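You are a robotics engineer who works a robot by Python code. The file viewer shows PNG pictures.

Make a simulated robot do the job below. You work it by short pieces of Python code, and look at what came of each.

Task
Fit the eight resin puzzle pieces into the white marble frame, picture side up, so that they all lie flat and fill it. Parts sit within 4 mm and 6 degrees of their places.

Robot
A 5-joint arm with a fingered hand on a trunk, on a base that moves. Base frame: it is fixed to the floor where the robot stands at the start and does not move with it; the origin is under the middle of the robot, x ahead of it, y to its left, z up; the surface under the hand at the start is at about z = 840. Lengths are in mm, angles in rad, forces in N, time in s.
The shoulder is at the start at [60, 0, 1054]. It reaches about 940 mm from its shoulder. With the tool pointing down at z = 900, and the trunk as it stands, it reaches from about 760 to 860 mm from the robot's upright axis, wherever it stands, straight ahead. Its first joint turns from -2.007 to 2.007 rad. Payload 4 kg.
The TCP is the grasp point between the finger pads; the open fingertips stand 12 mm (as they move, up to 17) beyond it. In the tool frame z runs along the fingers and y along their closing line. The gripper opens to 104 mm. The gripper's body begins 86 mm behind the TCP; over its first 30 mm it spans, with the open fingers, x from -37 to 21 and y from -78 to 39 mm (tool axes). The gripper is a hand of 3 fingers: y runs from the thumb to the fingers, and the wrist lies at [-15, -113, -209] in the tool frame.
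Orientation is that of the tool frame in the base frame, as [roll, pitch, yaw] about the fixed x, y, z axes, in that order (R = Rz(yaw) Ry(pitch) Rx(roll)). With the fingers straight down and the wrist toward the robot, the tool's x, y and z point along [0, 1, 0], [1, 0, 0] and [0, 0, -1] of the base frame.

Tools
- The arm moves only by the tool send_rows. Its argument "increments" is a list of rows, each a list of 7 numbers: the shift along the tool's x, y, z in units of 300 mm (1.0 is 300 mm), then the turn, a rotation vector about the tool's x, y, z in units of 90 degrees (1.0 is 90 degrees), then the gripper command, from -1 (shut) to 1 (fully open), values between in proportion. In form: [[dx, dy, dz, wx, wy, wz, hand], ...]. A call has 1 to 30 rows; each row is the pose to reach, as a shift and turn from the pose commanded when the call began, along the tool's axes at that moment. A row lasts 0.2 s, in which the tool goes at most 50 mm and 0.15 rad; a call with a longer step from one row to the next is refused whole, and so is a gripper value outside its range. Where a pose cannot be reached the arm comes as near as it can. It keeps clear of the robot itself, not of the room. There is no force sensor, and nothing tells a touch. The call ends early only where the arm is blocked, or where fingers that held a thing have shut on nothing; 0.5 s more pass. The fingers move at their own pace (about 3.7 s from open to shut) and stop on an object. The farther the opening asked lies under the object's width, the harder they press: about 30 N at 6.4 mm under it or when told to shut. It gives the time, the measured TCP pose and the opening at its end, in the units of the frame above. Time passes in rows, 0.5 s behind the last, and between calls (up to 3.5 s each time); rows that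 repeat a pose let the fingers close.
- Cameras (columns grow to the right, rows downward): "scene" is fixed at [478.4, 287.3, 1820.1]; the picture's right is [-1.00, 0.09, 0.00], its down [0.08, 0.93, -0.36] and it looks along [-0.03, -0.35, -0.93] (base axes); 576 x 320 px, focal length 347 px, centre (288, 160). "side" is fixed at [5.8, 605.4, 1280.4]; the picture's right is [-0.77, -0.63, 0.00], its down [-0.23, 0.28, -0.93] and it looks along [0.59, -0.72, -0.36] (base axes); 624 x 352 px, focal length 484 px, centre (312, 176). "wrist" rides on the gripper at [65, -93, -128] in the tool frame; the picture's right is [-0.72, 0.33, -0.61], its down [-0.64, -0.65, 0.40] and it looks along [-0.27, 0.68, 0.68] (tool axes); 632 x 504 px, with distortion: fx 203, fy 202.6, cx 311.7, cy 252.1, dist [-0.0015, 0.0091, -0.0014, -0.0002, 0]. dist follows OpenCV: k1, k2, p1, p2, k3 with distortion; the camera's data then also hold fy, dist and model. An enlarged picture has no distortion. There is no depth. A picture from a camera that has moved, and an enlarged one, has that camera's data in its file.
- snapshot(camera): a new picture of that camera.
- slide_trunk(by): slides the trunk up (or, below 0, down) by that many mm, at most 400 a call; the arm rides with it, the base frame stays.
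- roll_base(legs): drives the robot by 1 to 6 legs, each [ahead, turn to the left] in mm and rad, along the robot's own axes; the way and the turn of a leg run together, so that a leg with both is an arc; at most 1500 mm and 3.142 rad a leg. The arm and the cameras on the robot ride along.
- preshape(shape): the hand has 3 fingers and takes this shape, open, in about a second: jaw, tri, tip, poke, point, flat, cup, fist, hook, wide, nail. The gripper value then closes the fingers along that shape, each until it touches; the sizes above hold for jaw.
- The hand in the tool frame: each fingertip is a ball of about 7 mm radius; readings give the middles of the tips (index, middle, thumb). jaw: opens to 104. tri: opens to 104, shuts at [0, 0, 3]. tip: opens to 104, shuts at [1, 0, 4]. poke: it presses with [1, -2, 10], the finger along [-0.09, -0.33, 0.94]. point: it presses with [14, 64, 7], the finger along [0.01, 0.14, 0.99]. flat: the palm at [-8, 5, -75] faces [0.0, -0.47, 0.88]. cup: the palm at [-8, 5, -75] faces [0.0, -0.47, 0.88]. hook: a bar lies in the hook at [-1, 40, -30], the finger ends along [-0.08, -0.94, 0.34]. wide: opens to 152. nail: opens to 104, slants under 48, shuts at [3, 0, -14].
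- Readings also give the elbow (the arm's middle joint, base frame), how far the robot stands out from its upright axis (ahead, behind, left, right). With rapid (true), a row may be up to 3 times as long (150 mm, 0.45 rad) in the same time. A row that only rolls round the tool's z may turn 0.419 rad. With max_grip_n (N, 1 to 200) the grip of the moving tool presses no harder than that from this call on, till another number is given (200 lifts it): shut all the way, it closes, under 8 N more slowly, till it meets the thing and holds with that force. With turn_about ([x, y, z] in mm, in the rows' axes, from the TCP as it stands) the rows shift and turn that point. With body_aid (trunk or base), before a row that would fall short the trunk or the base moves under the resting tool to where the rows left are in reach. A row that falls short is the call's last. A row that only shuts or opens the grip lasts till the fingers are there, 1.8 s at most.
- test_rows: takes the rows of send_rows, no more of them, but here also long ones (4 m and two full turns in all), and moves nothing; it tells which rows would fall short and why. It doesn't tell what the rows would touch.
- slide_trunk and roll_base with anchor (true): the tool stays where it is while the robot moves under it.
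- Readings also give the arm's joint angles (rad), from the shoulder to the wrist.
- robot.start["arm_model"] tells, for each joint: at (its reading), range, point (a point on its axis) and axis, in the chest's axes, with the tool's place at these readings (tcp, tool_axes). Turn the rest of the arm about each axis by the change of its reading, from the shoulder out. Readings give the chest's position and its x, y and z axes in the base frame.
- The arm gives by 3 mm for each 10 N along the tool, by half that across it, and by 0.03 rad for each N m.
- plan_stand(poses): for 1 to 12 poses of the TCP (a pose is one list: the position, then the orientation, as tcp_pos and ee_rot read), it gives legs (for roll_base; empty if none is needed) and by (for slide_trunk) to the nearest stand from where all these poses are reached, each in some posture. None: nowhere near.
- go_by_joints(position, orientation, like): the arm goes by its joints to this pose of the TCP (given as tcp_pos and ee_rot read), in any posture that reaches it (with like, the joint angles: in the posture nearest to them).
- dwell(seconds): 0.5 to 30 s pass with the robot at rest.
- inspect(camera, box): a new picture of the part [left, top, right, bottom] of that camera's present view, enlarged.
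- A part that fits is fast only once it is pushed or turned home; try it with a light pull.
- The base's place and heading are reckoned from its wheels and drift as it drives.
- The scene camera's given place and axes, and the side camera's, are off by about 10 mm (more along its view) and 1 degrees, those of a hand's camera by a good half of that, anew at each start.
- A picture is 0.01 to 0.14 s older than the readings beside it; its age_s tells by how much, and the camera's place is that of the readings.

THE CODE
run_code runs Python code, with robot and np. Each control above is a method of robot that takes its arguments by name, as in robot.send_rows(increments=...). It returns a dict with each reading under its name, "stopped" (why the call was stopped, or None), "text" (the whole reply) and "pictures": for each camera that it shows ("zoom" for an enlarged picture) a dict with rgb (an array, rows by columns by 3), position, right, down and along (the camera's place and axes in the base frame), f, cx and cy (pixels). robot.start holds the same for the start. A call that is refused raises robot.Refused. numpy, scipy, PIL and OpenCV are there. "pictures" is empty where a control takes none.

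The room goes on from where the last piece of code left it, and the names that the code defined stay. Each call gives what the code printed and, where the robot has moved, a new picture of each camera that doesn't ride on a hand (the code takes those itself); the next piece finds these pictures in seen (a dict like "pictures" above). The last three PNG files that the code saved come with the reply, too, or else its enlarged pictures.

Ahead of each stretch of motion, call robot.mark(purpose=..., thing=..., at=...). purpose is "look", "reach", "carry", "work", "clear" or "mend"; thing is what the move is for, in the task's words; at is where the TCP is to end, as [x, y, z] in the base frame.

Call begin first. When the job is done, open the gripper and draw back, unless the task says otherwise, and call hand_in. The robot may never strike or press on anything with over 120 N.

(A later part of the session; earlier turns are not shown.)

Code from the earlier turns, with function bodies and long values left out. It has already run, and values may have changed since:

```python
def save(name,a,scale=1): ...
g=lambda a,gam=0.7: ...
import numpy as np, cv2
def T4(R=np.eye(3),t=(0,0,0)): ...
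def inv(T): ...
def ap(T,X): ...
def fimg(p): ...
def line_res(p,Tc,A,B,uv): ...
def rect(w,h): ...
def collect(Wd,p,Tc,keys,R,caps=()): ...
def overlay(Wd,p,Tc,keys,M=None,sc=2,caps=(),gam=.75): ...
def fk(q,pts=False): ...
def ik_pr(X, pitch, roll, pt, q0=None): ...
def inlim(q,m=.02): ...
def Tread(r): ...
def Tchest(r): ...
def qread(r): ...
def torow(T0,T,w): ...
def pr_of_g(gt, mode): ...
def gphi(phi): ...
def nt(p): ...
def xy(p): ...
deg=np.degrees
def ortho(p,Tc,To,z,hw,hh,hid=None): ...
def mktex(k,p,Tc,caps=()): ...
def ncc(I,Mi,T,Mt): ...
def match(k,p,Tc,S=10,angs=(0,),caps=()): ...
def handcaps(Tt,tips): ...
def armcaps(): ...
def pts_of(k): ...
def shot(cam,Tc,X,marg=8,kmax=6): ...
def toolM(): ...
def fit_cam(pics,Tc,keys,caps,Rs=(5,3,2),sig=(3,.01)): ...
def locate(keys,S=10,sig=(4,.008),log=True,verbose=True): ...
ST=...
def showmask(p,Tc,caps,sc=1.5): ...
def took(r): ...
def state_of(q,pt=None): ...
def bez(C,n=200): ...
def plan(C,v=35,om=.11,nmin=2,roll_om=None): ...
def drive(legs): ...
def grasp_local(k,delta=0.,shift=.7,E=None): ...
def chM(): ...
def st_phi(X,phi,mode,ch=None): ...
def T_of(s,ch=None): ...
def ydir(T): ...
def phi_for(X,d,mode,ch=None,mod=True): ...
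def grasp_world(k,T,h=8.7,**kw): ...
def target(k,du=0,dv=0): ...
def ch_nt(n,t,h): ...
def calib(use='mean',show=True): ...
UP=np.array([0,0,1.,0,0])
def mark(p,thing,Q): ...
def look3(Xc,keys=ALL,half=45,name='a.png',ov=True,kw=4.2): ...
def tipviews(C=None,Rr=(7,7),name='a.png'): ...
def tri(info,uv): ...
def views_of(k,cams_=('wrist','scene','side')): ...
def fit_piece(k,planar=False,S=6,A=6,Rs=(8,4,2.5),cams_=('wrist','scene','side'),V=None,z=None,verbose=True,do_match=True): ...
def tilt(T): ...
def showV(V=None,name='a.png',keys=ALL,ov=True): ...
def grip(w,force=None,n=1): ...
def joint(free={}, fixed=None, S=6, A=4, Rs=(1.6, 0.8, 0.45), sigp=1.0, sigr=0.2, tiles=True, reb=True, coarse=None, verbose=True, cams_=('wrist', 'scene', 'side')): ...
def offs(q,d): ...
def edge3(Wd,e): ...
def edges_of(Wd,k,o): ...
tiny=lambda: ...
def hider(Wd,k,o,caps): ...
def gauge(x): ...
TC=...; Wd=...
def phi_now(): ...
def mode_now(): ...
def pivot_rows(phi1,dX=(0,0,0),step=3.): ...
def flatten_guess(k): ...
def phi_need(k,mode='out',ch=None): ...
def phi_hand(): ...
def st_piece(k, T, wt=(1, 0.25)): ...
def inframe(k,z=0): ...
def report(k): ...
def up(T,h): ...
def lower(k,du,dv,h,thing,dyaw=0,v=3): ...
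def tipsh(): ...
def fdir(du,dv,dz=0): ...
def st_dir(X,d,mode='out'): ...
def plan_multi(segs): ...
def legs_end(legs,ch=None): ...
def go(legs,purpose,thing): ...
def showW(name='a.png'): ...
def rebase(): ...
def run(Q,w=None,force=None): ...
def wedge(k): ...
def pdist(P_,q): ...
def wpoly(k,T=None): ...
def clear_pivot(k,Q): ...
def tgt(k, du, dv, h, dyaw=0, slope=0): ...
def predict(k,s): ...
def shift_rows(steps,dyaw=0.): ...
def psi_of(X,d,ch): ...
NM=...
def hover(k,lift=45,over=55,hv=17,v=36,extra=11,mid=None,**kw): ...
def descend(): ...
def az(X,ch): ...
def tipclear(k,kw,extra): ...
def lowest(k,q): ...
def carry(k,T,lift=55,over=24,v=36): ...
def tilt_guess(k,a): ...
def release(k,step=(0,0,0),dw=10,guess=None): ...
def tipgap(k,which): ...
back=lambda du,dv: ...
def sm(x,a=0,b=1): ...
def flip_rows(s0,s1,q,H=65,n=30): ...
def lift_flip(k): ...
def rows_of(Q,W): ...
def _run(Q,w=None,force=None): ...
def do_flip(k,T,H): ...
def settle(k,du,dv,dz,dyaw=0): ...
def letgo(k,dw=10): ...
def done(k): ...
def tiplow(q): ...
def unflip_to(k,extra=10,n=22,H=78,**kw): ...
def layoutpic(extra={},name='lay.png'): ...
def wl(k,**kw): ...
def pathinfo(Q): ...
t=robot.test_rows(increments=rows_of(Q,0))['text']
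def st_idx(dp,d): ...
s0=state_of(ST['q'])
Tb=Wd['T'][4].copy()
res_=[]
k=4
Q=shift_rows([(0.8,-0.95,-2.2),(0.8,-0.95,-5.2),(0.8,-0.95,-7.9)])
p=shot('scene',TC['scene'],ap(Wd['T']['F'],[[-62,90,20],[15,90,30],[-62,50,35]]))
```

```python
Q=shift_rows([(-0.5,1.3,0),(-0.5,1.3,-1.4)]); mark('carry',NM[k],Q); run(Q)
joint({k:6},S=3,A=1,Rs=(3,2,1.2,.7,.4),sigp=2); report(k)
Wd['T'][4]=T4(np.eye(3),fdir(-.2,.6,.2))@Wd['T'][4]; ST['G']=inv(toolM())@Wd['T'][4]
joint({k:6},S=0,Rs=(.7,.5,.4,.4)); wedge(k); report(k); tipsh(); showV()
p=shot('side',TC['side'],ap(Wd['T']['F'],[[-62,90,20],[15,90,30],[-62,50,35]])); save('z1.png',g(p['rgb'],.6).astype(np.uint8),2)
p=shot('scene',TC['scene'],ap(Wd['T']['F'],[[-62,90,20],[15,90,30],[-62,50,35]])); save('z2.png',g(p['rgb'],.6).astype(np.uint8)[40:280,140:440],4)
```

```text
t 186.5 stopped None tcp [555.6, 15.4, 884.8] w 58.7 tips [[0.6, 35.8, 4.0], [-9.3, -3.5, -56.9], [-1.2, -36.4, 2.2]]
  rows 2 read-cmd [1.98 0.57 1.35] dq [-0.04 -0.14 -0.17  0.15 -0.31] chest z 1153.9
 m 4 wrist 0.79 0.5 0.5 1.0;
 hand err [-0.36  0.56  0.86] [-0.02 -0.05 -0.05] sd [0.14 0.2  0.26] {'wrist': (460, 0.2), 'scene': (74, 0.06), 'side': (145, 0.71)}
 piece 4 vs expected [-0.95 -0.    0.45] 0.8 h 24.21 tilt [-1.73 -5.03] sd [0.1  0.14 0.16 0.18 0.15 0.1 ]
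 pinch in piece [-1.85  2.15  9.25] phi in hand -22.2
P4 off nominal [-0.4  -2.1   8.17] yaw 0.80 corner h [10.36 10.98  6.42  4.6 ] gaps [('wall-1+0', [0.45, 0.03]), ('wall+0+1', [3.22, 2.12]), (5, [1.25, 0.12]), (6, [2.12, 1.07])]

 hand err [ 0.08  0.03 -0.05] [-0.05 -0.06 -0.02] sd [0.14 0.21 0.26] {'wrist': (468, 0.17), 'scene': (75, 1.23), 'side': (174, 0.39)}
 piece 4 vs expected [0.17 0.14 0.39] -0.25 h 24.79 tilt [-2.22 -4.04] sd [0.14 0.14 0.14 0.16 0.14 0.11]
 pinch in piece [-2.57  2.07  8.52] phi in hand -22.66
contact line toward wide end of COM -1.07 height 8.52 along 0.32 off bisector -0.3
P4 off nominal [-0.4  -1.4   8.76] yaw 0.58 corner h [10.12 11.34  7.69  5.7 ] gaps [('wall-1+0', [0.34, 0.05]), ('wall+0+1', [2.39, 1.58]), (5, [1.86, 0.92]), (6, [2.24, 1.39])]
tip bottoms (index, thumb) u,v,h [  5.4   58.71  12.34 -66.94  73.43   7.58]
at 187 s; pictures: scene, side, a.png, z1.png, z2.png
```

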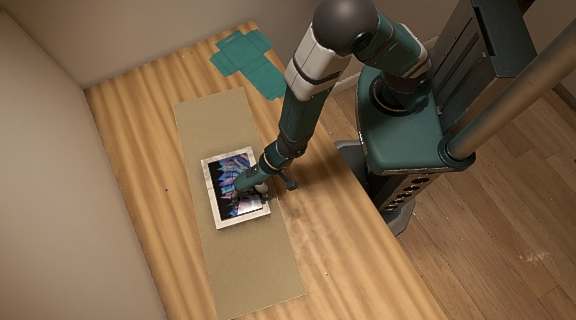

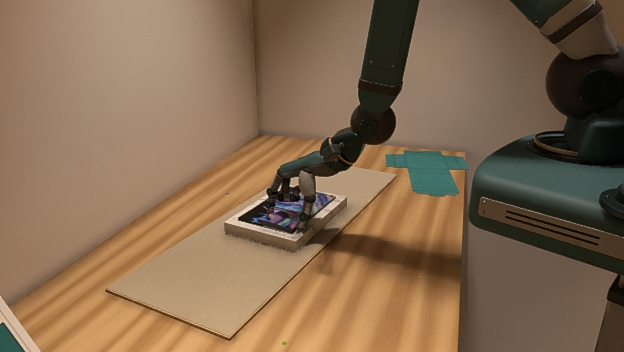

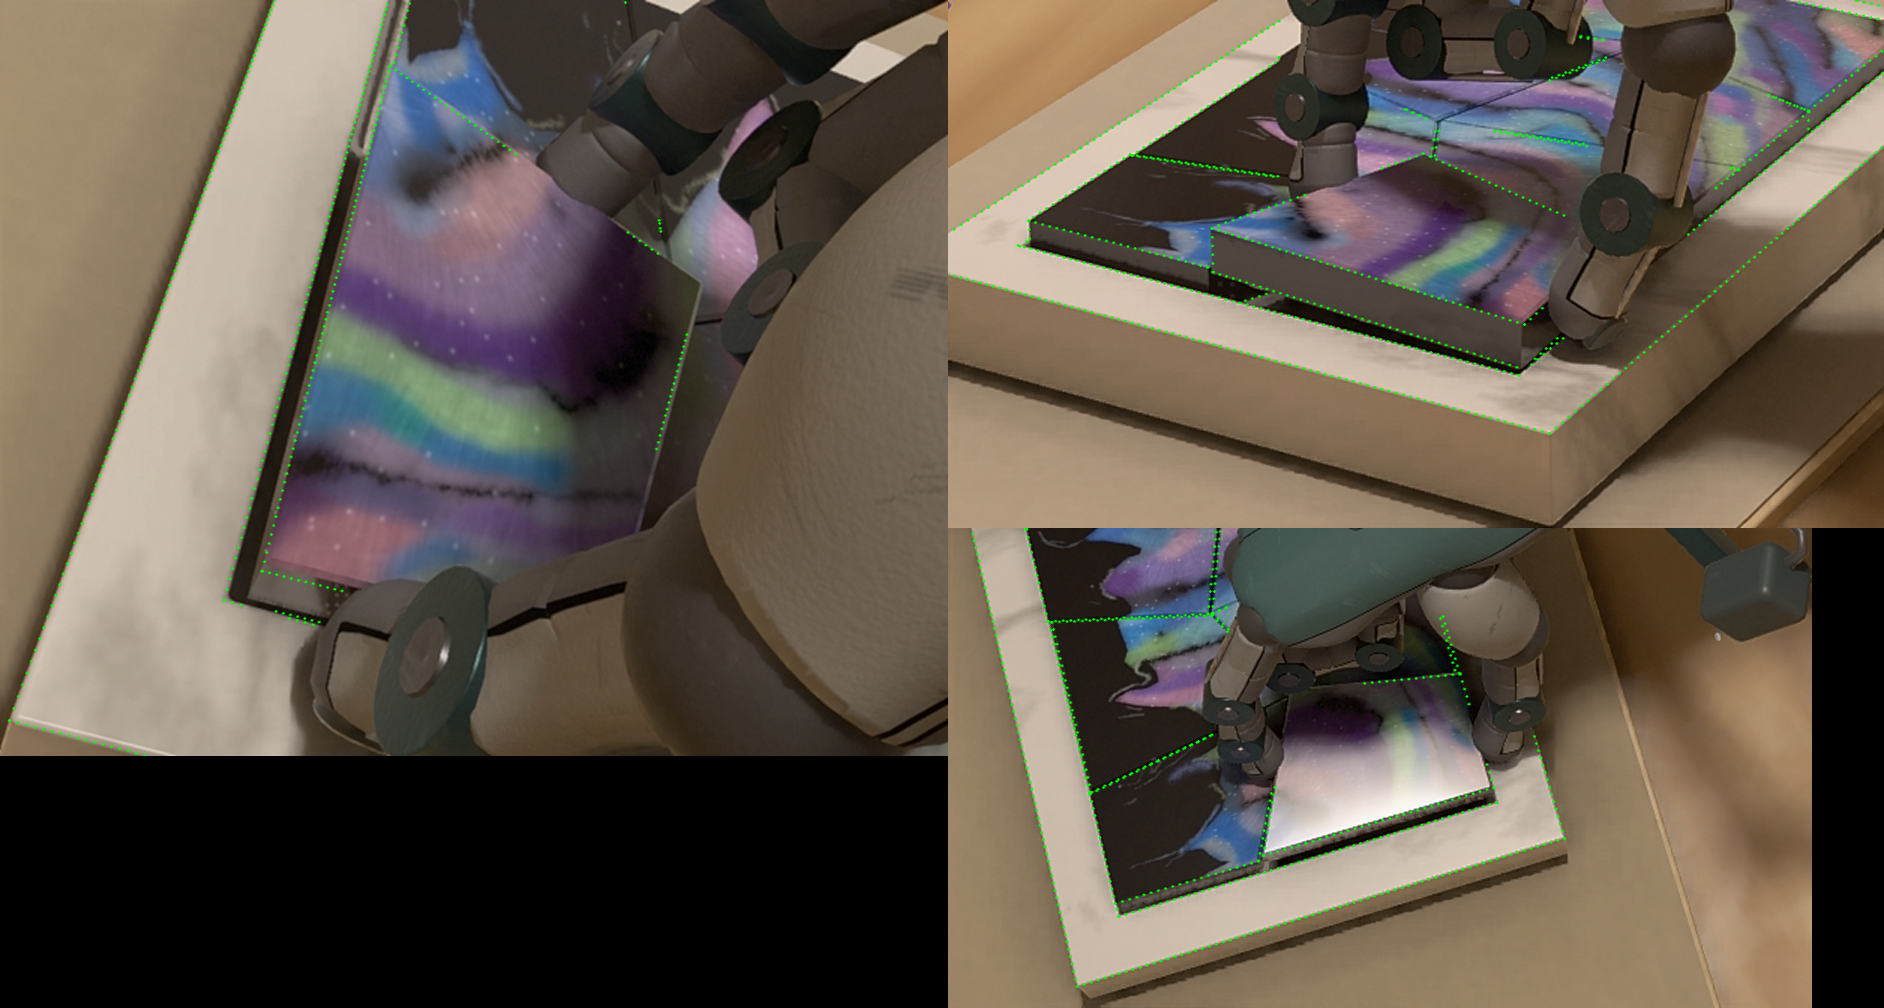

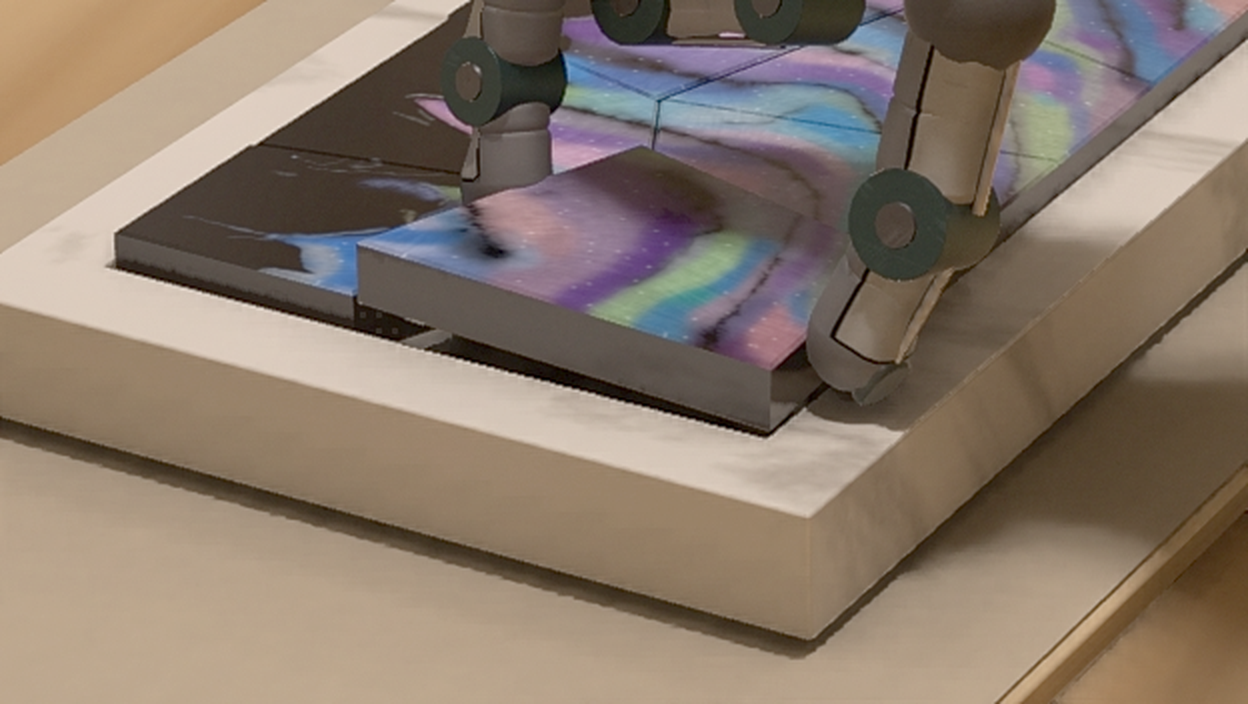

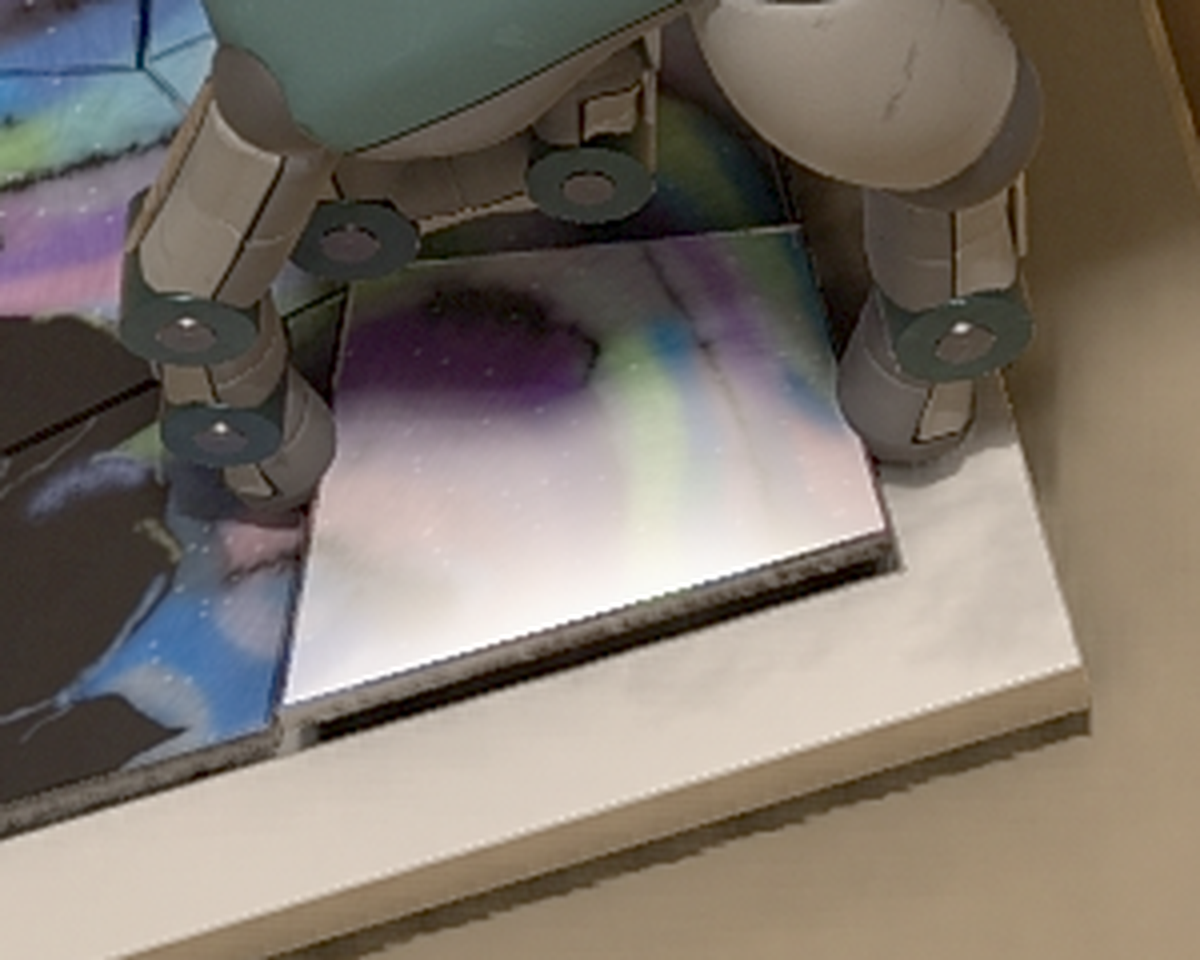

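```python
for G_ in (res_[0][1],res_[2][1]):
    ST['G']=G_.copy(); Wd['T'][4]=T4(np.eye(3),fdir(0.3,-0.2,-0.6))@toolM()@ST['G']; ST['G']=inv(toolM())@Wd['T'][4]; report(k)
    joint({k:6},S=0,Rs=(.6,.5,.4,.4)); report(k)
tipsh(); showV()
```

```text
P4 off nominal [ 0.15 -1.23  8.7 ] yaw -0.16 corner h [ 9.67 10.91  7.94  6.15] gaps [('wall-1+0', [0.65, 0.83]), ('wall+0+1', [1.77, 1.94]), (5, [1.81, 1.58]), (6, [1.33, 1.16])]

 hand err [-0.08 -0.15 -0.07] [-0.02 -0.13  0.07] sd [0.19 0.15 0.28] {'wrist': (504, 0.26), 'scene': (77, 0.92), 'side': (177, 0.15)}
 piece 4 vs expected [ 0.03 -0.42 -0.02] 0.68 h 24.71 tilt [-2.52 -3.79] sd [0.16 0.19 0.15 0.09 0.12 0.12]
 pinch in piece [-2.66  2.71  8.55] phi in hand -22.97
P4 off nominal [ 0.09 -1.65  8.68] yaw 0.53 corner h [ 9.75 11.27  7.85  5.71] gaps [('wall-1+0', [0.81, 0.55]), ('wall+0+1', [2.61, 1.87]), (5, [1.69, 0.8]), (6, [1.64, 0.86])]
P4 off nominal [-0.09 -1.29  8.86] yaw -0.02 corner h [ 9.87 10.97  8.06  6.39] gaps [('wall-1+0', [0.46, 0.54]), ('wall+0+1', [1.91, 1.91]), (5, [1.76, 1.4]), (6, [1.6, 1.3])]

 hand err [ 0.05  0.02 -0.15] [-0.01 -0.19  0.  ] sd [0.18 0.15 0.26] {'wrist': (504, 0.21), 'scene': (78, 1.06), 'side': (177, 0.18)}
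 piece 4 vs expected [ 0.16 -0.23 -0.11] 0.55 h 24.77 tilt [-2.48 -3.78] sd [0.15 0.18 0.14 0.09 0.12 0.11]
 pinch in piece [-2.7   2.59  8.32] phi in hand -22.95
P4 off nominal [ 0.02 -1.55  8.75] yaw 0.54 corner h [ 9.83 11.31  7.9   5.79] gaps [('wall-1+0', [0.74, 0.48]), ('wall+0+1', [2.52, 1.77]), (5, [1.77, 0.88]), (6, [1.75, 0.96])]
tip bottoms (index, thumb) u,v,h [  5.35  58.63  12.2  -67.    73.26   7.27]
at 187 s; pictures: a.png
```

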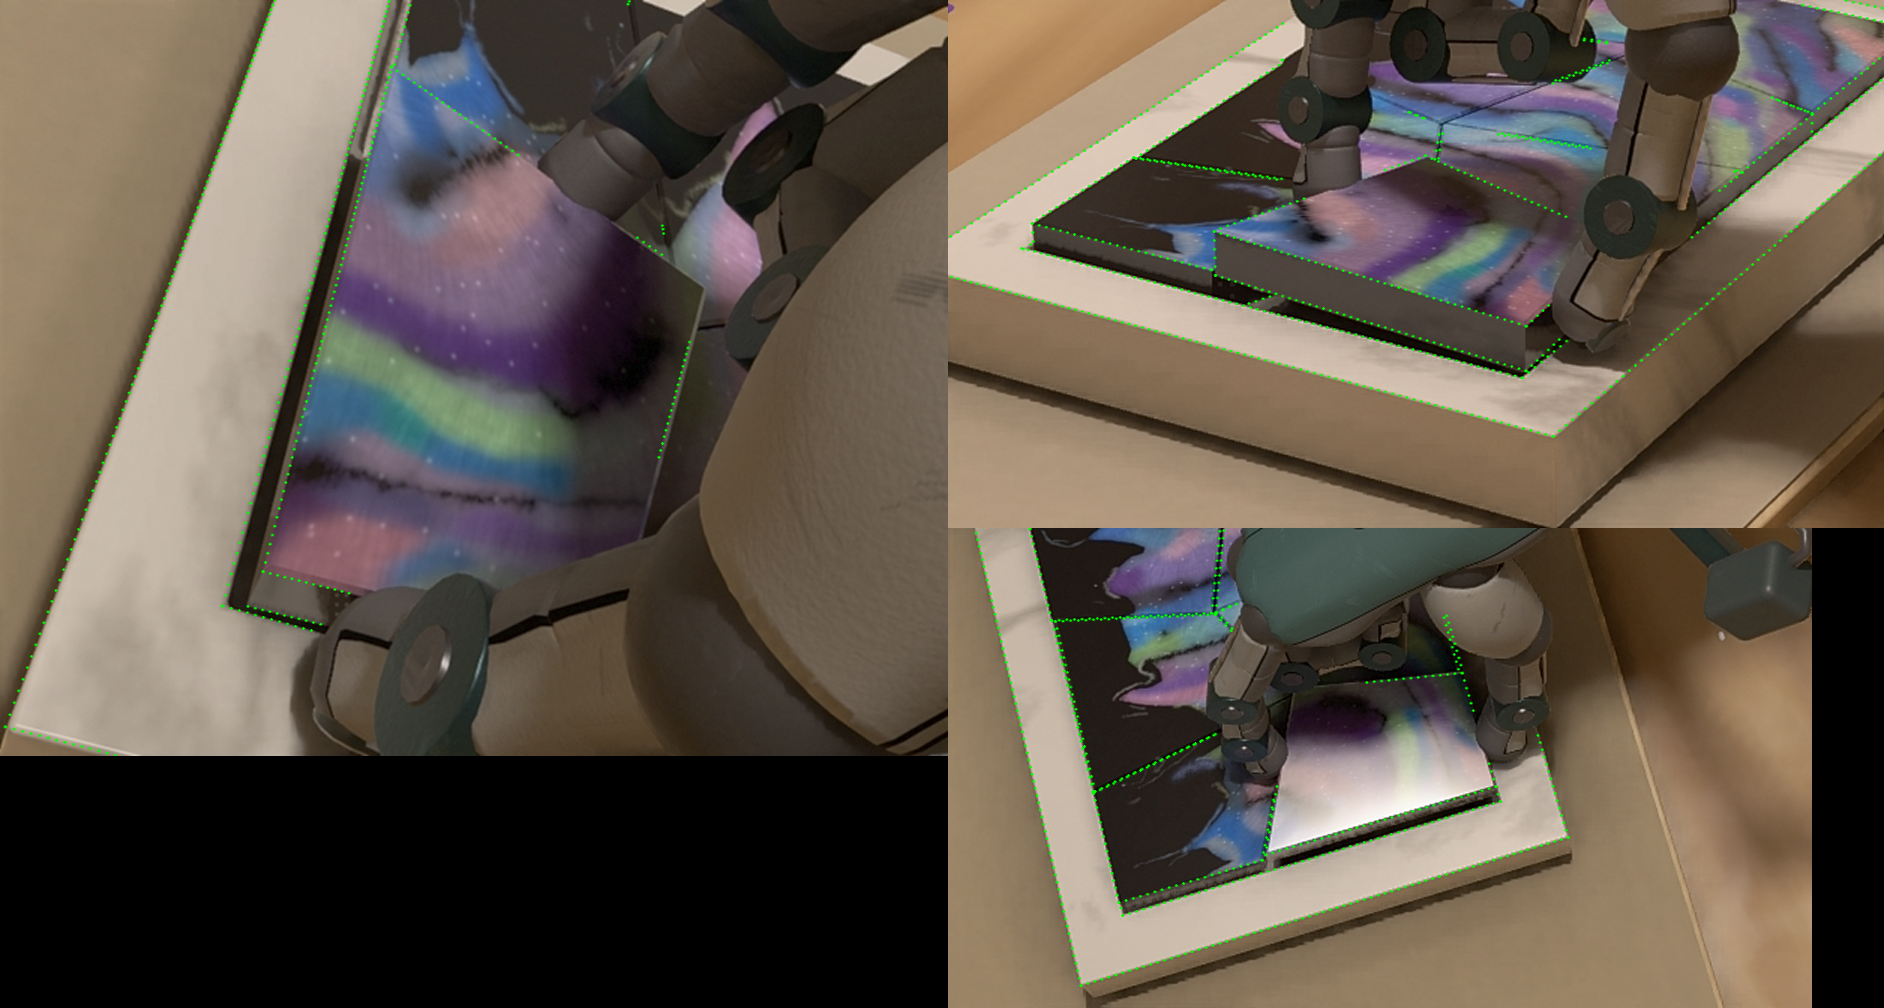

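```python
release(4,step=(0.1,0,-0.8),dw=11)
```

```text
t 188.4 stopped None tcp [556.7, 16.0, 886.6] w 73.4 tips [[0.9, 40.8, 3.9], [-9.3, -3.5, -56.9], [-0.3, -41.4, 3.9]]
  rows 3 read-cmd [2.98 1.15 3.95] dq [-0.16 -0.42 -0.29  0.66 -0.2 ] chest z 1153.9
 m 4 wrist 0.76 0.5 1.0 -1.0;
 hand err [0.92 0.88 0.71] [-0.   -0.07 -0.07] sd [0.15 0.14 0.25] {'wrist': (560, 0.25), 'scene': (89, 0.33), 'side': (122, 0.12)}
 piece 4 vs expected [0.66 0.74 0.07] -0.1 h 16.07 tilt [-0.56  0.06] sd [0.1  0.13 0.1  0.1  0.1  0.11]
P4 off nominal [ 0.91 -0.96  0.07] yaw 0.44 corner h [-0.24  0.27  0.33 -0.02] gaps [('wall-1+0', [1.58, 1.32]), ('wall+0+1', [1.78, 1.27]), (5, [2.44, 1.71]), (6, [1.09, 0.33])]
tip bottoms (index, thumb) u,v,h [ 13.7   57.77  12.47 -73.01  75.48   6.82]
at 188 s; pictures: scene, side, a.png
```

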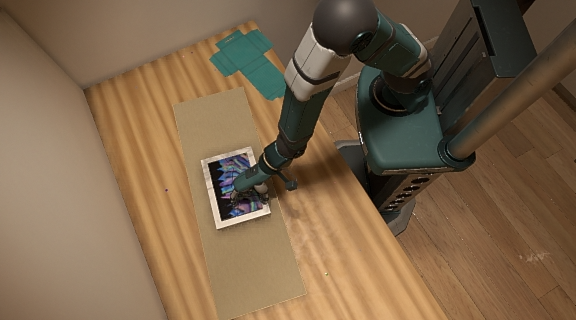

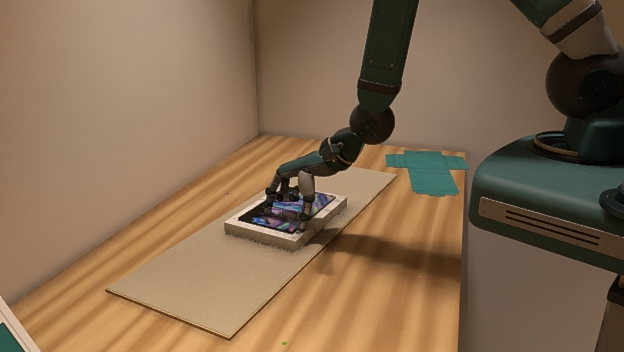

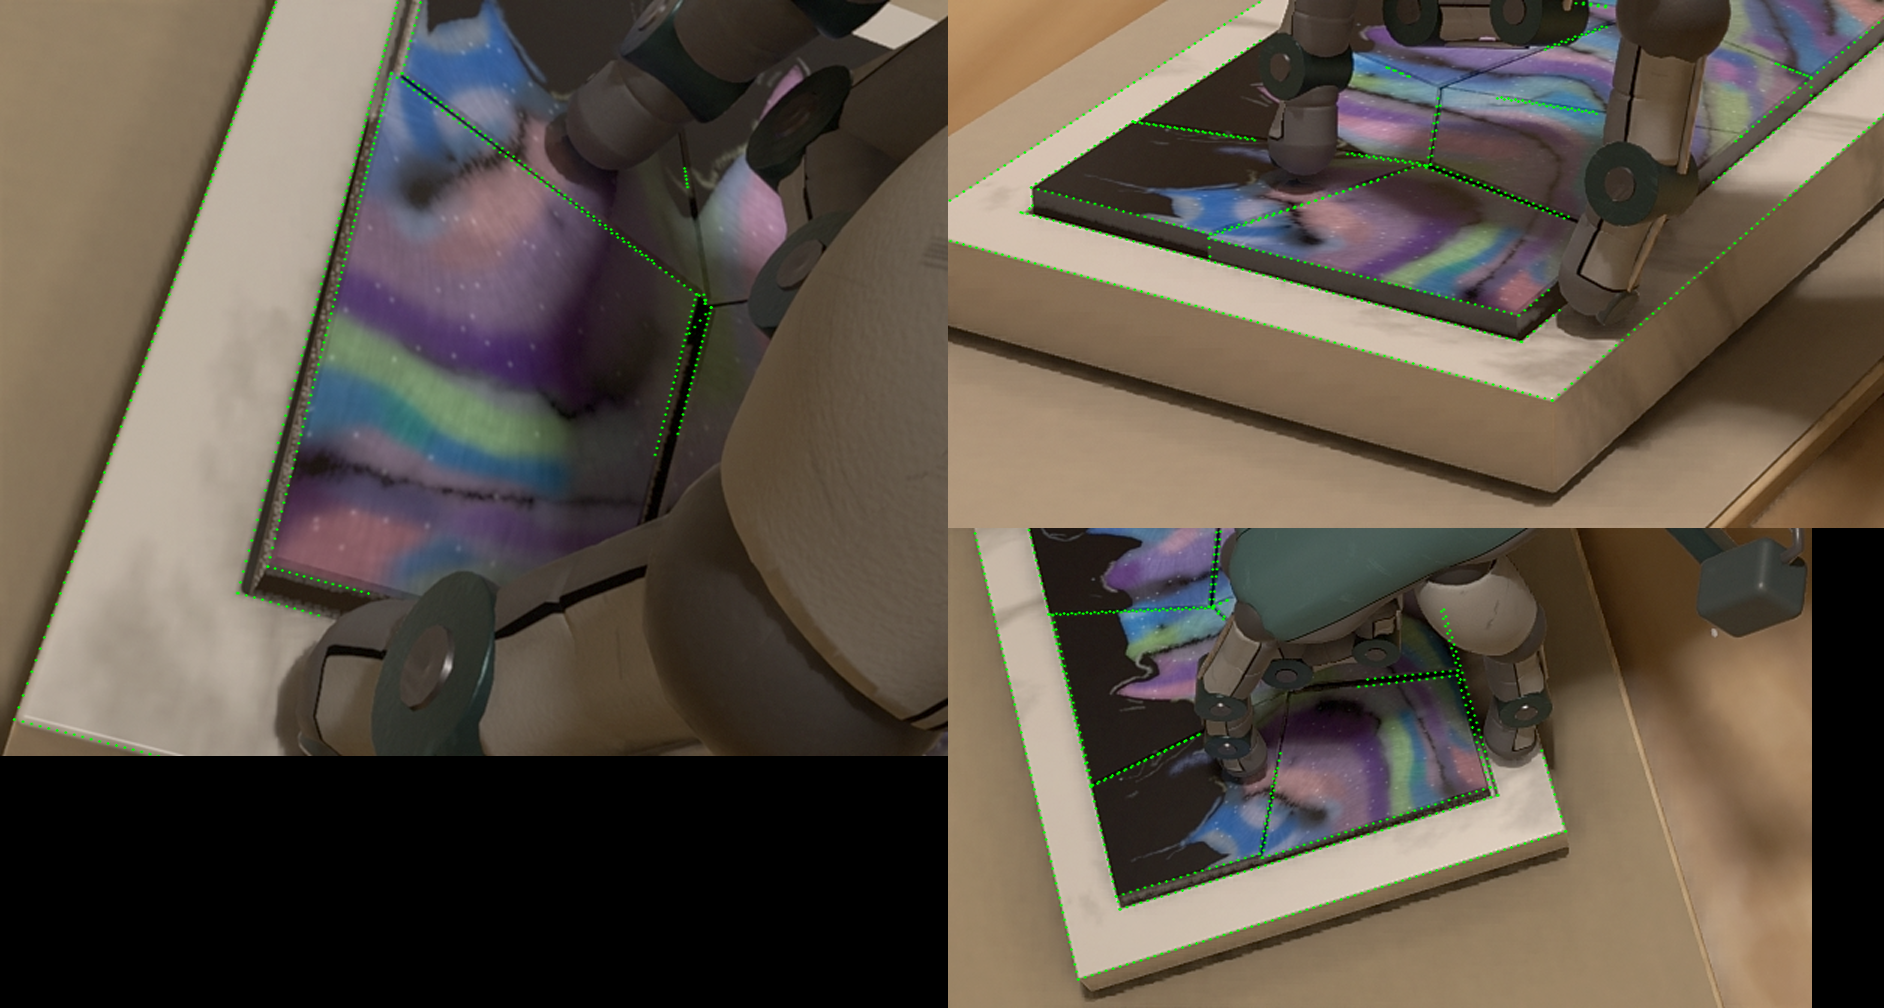

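```python
done(4)
s0=state_of(ST['q']); Q=plan([s0+UP*45,s0+UP*100+back(-30,-15),s0+UP*140+back(-95,-45)],v=30)
t=robot.test_rows(increments=rows_of(Q,104))['text']; print(t); assert t.startswith('every row')
print([r_[6] for r_ in rows_of(Q,104)][:1])
mark('clear','finished puzzle',Q); run(Q,np.r_[ST['w'],[104]*(len(Q)-1)])
joint({j:6 for j in range(1,9)},S=0,cams_=('scene','side'),reb=False,Rs=(1.2,.7,.4))
for j in range(1,9): report(j)
C=ap(Wd['T']['F'],[[a*76,b*106,z] for a in(-1,1) for b in (-1,1) for z in (0,27)])
p=shot('side',TC['side'],C); save('z1.png',g(p['rgb'],.75).astype(np.uint8),2)
p=shot('scene',TC['scene'],C); save('z2.png',g(p['rgb'],.75).astype(np.uint8),2)
```

```text
Traceback (most recent call last):
  File "code119", line 2, in <module>
    s0=state_of(ST['q']); Q=plan([s0+UP*45,s0+UP*100+back(-30,-15),s0+UP*140+back(-95,-45)],v=30)
                            ~~~~^^^^^^^^^^^^^^^^^^^^^^^^^^^^^^^^^^^^^^^^^^^^^^^^^^^^^^^^^^^^^^^^^
ValueError: limit [-24.42  12.06 147.37 -24.05  29.82]
at 188 s; pictures: none, as the robot has not moved
```

```python
s0=state_of(ST['q']); Q=plan([s0+UP*45,s0+UP*110+back(-15,-15),s0+UP*170+back(-45,-60)],v=32); print(deg(Q[-1]))
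t=robot.test_rows(increments=rows_of(Q,104))['text']; print(t); assert t.startswith('every row')
mark('clear','finished puzzle',Q); run(Q,np.r_[ST['w'],[104]*(len(Q)-1)])
C=ap(Wd['T']['F'],[[a*76,b*106,z] for a in(-1,1) for b in (-1,1) for z in (0,27)])
p=shot('side',TC['side'],C); save('z1.png',g(p['rgb'],.75).astype(np.uint8),2)
p=shot('scene',TC['scene'],C); save('z2.png',g(p['rgb'],.75).astype(np.uint8),2)
p=shot('wrist',toolM()@ST['X'],C); save('z3.png',g(p['rgb'],.75).astype(np.uint8),2)
joint({j:6 for j in range(1,9)},S=0,cams_=('scene','side'),reb=False,Rs=(1.2,.7,.4))
for j in range(1,9): report(j)
```

```text
Traceback (most recent call last):
  File "code120", line 1, in <module>
    s0=state_of(ST['q']); Q=plan([s0+UP*45,s0+UP*110+back(-15,-15),s0+UP*170+back(-45,-60)],v=32); print(deg(Q[-1]))
                            ~~~~^^^^^^^^^^^^^^^^^^^^^^^^^^^^^^^^^^^^^^^^^^^^^^^^^^^^^^^^^^^^^^^^^
ValueError: limit [-20.95   1.44 146.38 -12.45  29.82]
at 188 s; pictures: none, as the robot has not moved
```

```python
s0=state_of(ST['q']); Q=None
for du,dv,dz in ((-45,-190,120),(-30,-190,120),(-15,-190,120),(0,-190,120)):
    try: Q=plan([s0+UP*50,s0+UP*100+back(du*.2,dv*.2),s0+UP*dz+back(du,dv)],v=36); break
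    except ValueError as e: print(e)
print(du,dv,dz,deg(Q[-1]),[round(tiplow(q)) for q in Q])
t=robot.test_rows(increments=rows_of(Q,104))['text']; print(t); assert t.startswith('every row')
mark('clear','finished puzzle',Q); run(Q,np.r_[ST['w'],[104]*(len(Q)-1)])
C=ap(Wd['T']['F'],[[a*76,b*106,z] for a in(-1,1) for b in (-1,1) for z in (0,27)])
p=shot('side',TC['side'],C); save('z1.png',g(p['rgb'],.75).astype(np.uint8),2)
p=shot('scene',TC['scene'],C); save('z2.png',g(p['rgb'],.75).astype(np.uint8),2)
p=shot('wrist',toolM()@ST['X'],C); save('z3.png',g(p['rgb'],.75).astype(np.uint8),2)
joint({j:6 for j in range(1,9)},S=0,cams_=('scene','side'),reb=False,Rs=(1.2,.7,.4))
for j in range(1,9): report(j)
```

```text
limit [-14.71  11.75 146.31 -22.69  29.82]
limit [-10.25   9.74 146.16 -20.53  29.82]
-15 -190 120 [ -1.24   8.37 144.29 -17.28  29.82] [34, 56, 84, 105, 119, 129, 137, 140, 142]
every row is in reach
fingertips at the last pose, as now bent (base frame): [[616.0, -190.0, 1003.0], [561.0, -197.0, 1054.0], [542.0, -155.0, 998.0]]
t 190.7 stopped None tcp [577.3, -172.2, 1003.0] w 99.8 tips [[0.2, 56.3, 3.0], [-9.4, -4.3, -46.7], [0.6, -60.0, 1.3]]
  rows 9 read-cmd [1.41 1.73 0.35] dq [-0.36  0.11 -0.31 -0.03 -0.14] chest z 1153.8

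 hand err [0. 0. 0.] [0. 0. 0.] sd [1. 1. 1.] {'scene': (810, 0.2), 'side': (905, 0.16)}
 piece 1 vs expected [ 0.5  -0.37 -0.15] 0.56 h 15.85 tilt [-0.25  1.08] sd [0.12 0.28 0.15 0.17 0.15 0.16]
 piece 2 vs expected [-0.14  0.07  0.2 ] 0.08 h 16.20 tilt [0.34 0.23] sd [0.13 0.11 0.11 0.13 0.11 0.13]
 piece 3 vs expected [ 0.08 -0.12 -0.18] 0.07 h 15.82 tilt [-0.23 -0.22] sd [0.1  0.16 0.18 0.22 0.16 0.12]
 piece 4 vs expected [ 0.43 -0.4  -0.12] 0.34 h 15.88 tilt [-0.5  -0.33] sd [0.14 0.15 0.12 0.14 0.12 0.19]
 piece 5 vs expected [-0.03 -0.1  -0.02] 0.08 h 15.98 tilt [-0.07  0.09] sd [0.15 0.09 0.11 0.12 0.1  0.11]
 piece 6 vs expected [-0.02 -0.05 -0.03] -0.08 h 15.97 tilt [-0.21  0.01] sd [0.12 0.1  0.1  0.11 0.14 0.15]
 piece 7 vs expected [-0.01  0.01  0.02] 0.03 h 16.02 tilt [0.25 0.12] sd [0.16 0.12 0.12 0.12 0.11 0.12]
 piece 8 vs expected [-0.09  0.2   0.05] 0.09 h 16.05 tilt [-0.06  0.31] sd [0.11 0.17 0.11 0.12 0.11 0.15]
P1 off nominal [-0.14 -1.87 -0.16] yaw 0.19 corner h [-0.86  0.1   0.67 -0.42] gaps [('wall+1+0', [0.85, 0.59]), (8, [0.09, -0.13]), (5, [1.01, 0.64]), (6, [0.82, 0.45])]
P2 off nominal [-0.08 -0.96  0.2 ] yaw -0.05 corner h [ 0.4  -0.02  0.07  0.31] gaps [('wall-1+0', [0.58, 0.48]), (7, [0.29, 0.4]), (5, [-0.18, -0.35]), (8, [1.37, 1.29])]
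P3 off nominal [ 0.24 -0.58 -0.18] yaw -0.08 corner h [-0.03 -0.07 -0.29 -0.3 ] gaps [('wall+1+0', [0.3, 0.4]), ('wall+0-1', [0.06, 0.03]), (7, [0.97, 0.85]), (8, [0.35, 0.64])]
P4 off nominal [ 1.25 -1.44 -0.13] yaw 0.78 corner h [-0.37  0.15  0.08 -0.32] gaps [('wall-1+0', [2.03, 1.54]), ('wall+0+1', [2.46, 1.51]), (5, [2.25, 1.28]), (6, [0.8, -0.34])]
P5 off nominal [ 0.09 -2.11 -0.02] yaw -0.25 corner h [ 0.04  0.04 -0.07 -0.1 ] gaps [('wall-1+0', [0.51, 0.86]), (2, [-0.34, -0.18]), (4, [1.27, 2.22]), (1, [0.64, 1.0])]
P6 off nominal [ 0.19 -2.12 -0.03] yaw -0.32 corner h [-0.16 -0.06  0.13 -0.06] gaps [('wall+1+0', [0.21, 0.49]), ('wall+0+1', [2.63, 2.91]), (1, [0.45, 0.82]), (4, [-0.37, 0.78])]
P7 off nominal [ 0.23 -0.47  0.02] yaw -0.08 corner h [-0.11  0.14  0.12 -0.05] gaps [('wall-1+0', [0.77, 0.89]), ('wall+0-1', [0.06, 0.14]), (2, [0.4, 0.29]), (3, [0.85, 0.97])]
P8 off nominal [ 0.34 -0.99  0.05] yaw 0.01 corner h [ 0.2  -0.07 -0.14  0.17] gaps [('wall+1+0', [0.27, 0.27]), (3, [0.64, 0.35]), (2, [1.29, 1.37]), (1, [-0.12, 0.09])]
at 191 s; pictures: scene, side, z1.png, z2.png, z3.png
```

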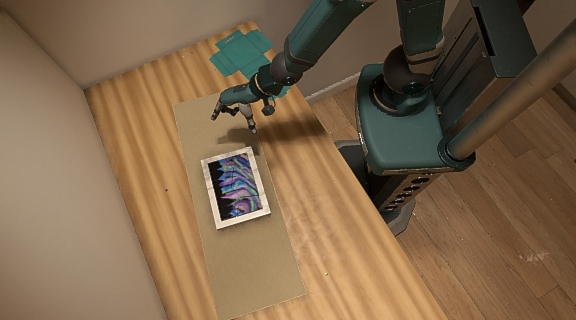

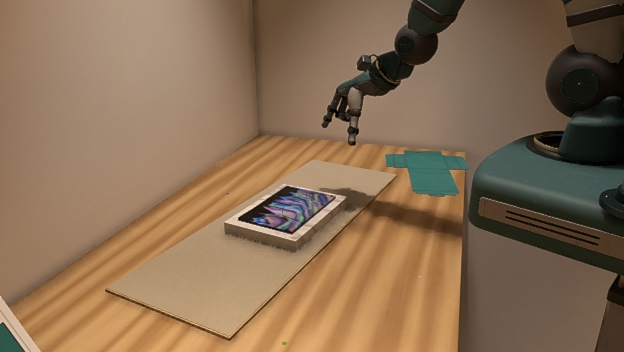

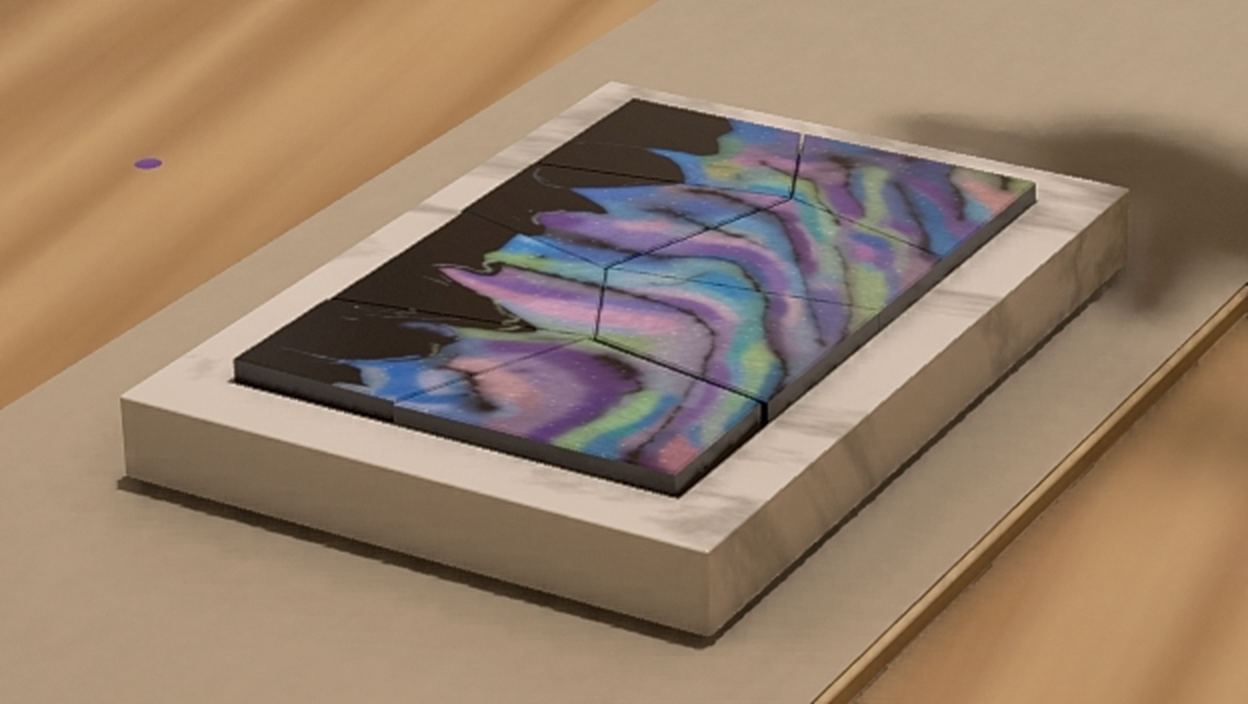

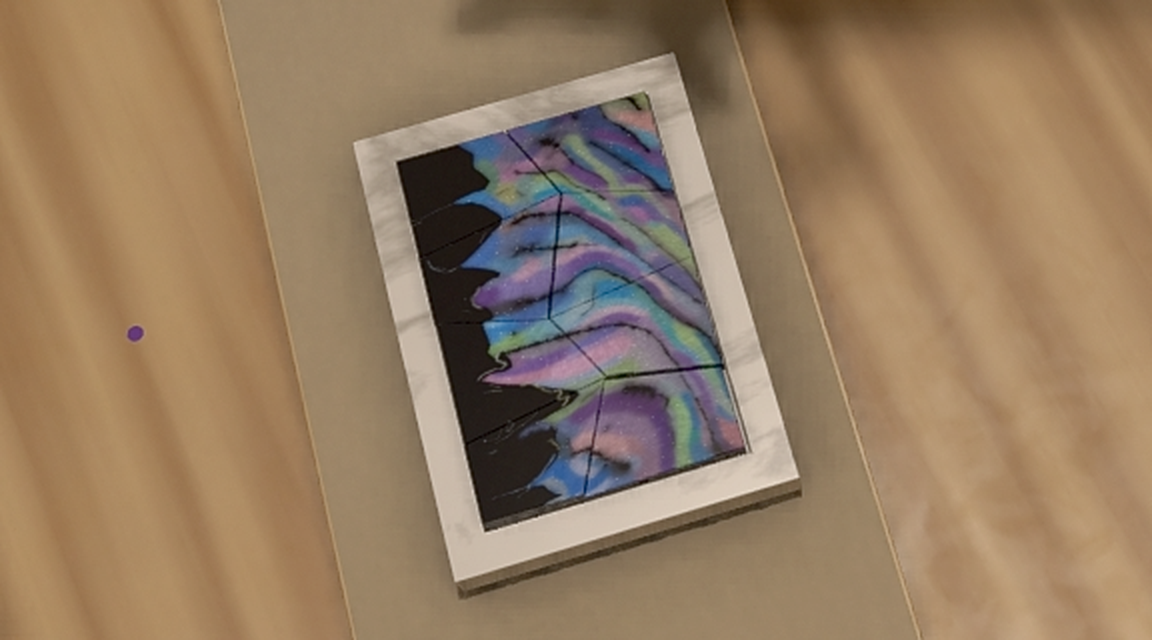

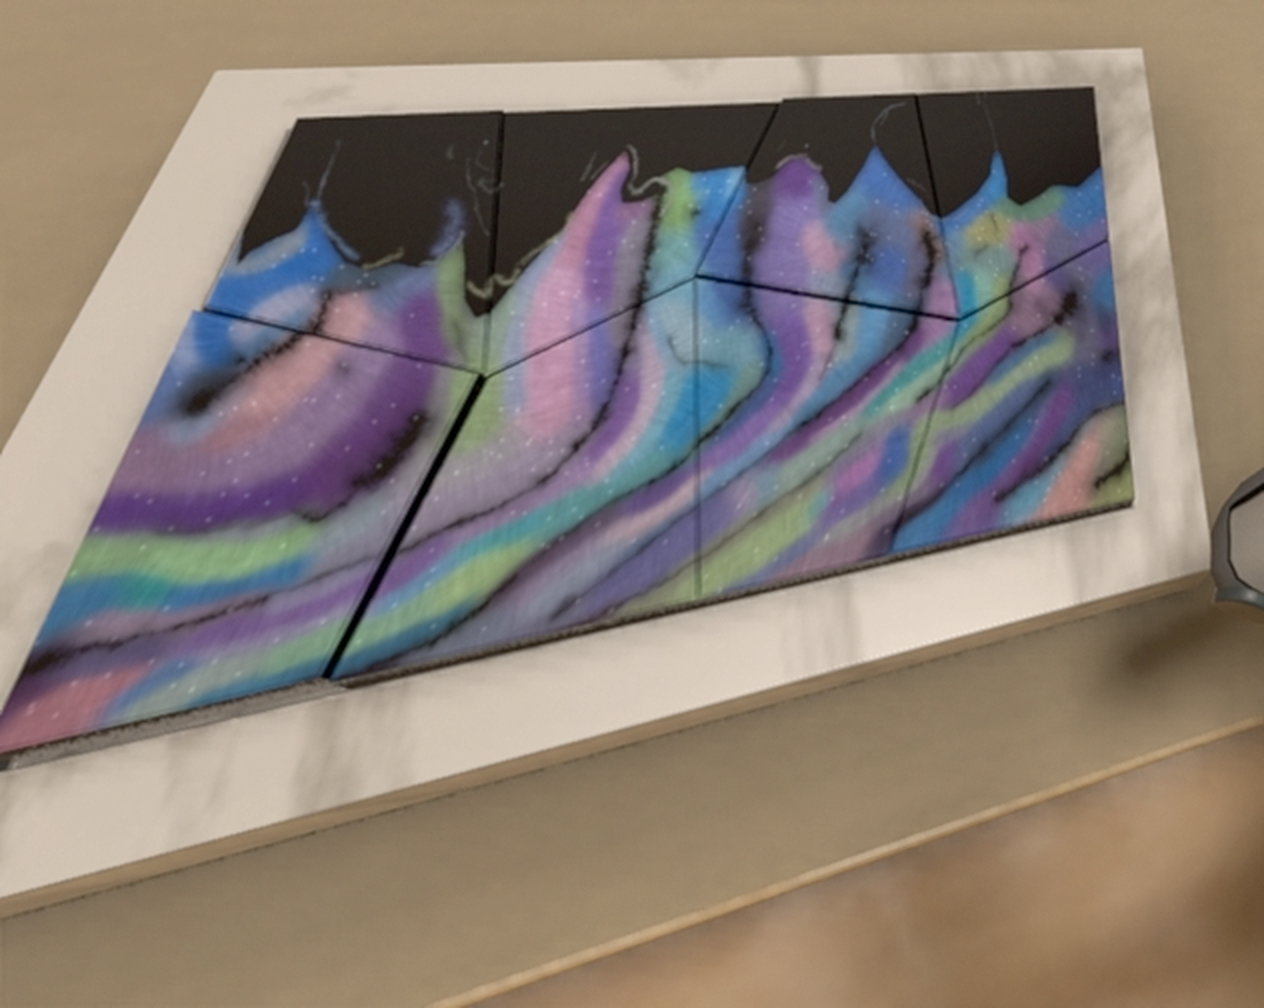

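Request:
hand_in()

```text
Handed in.
```

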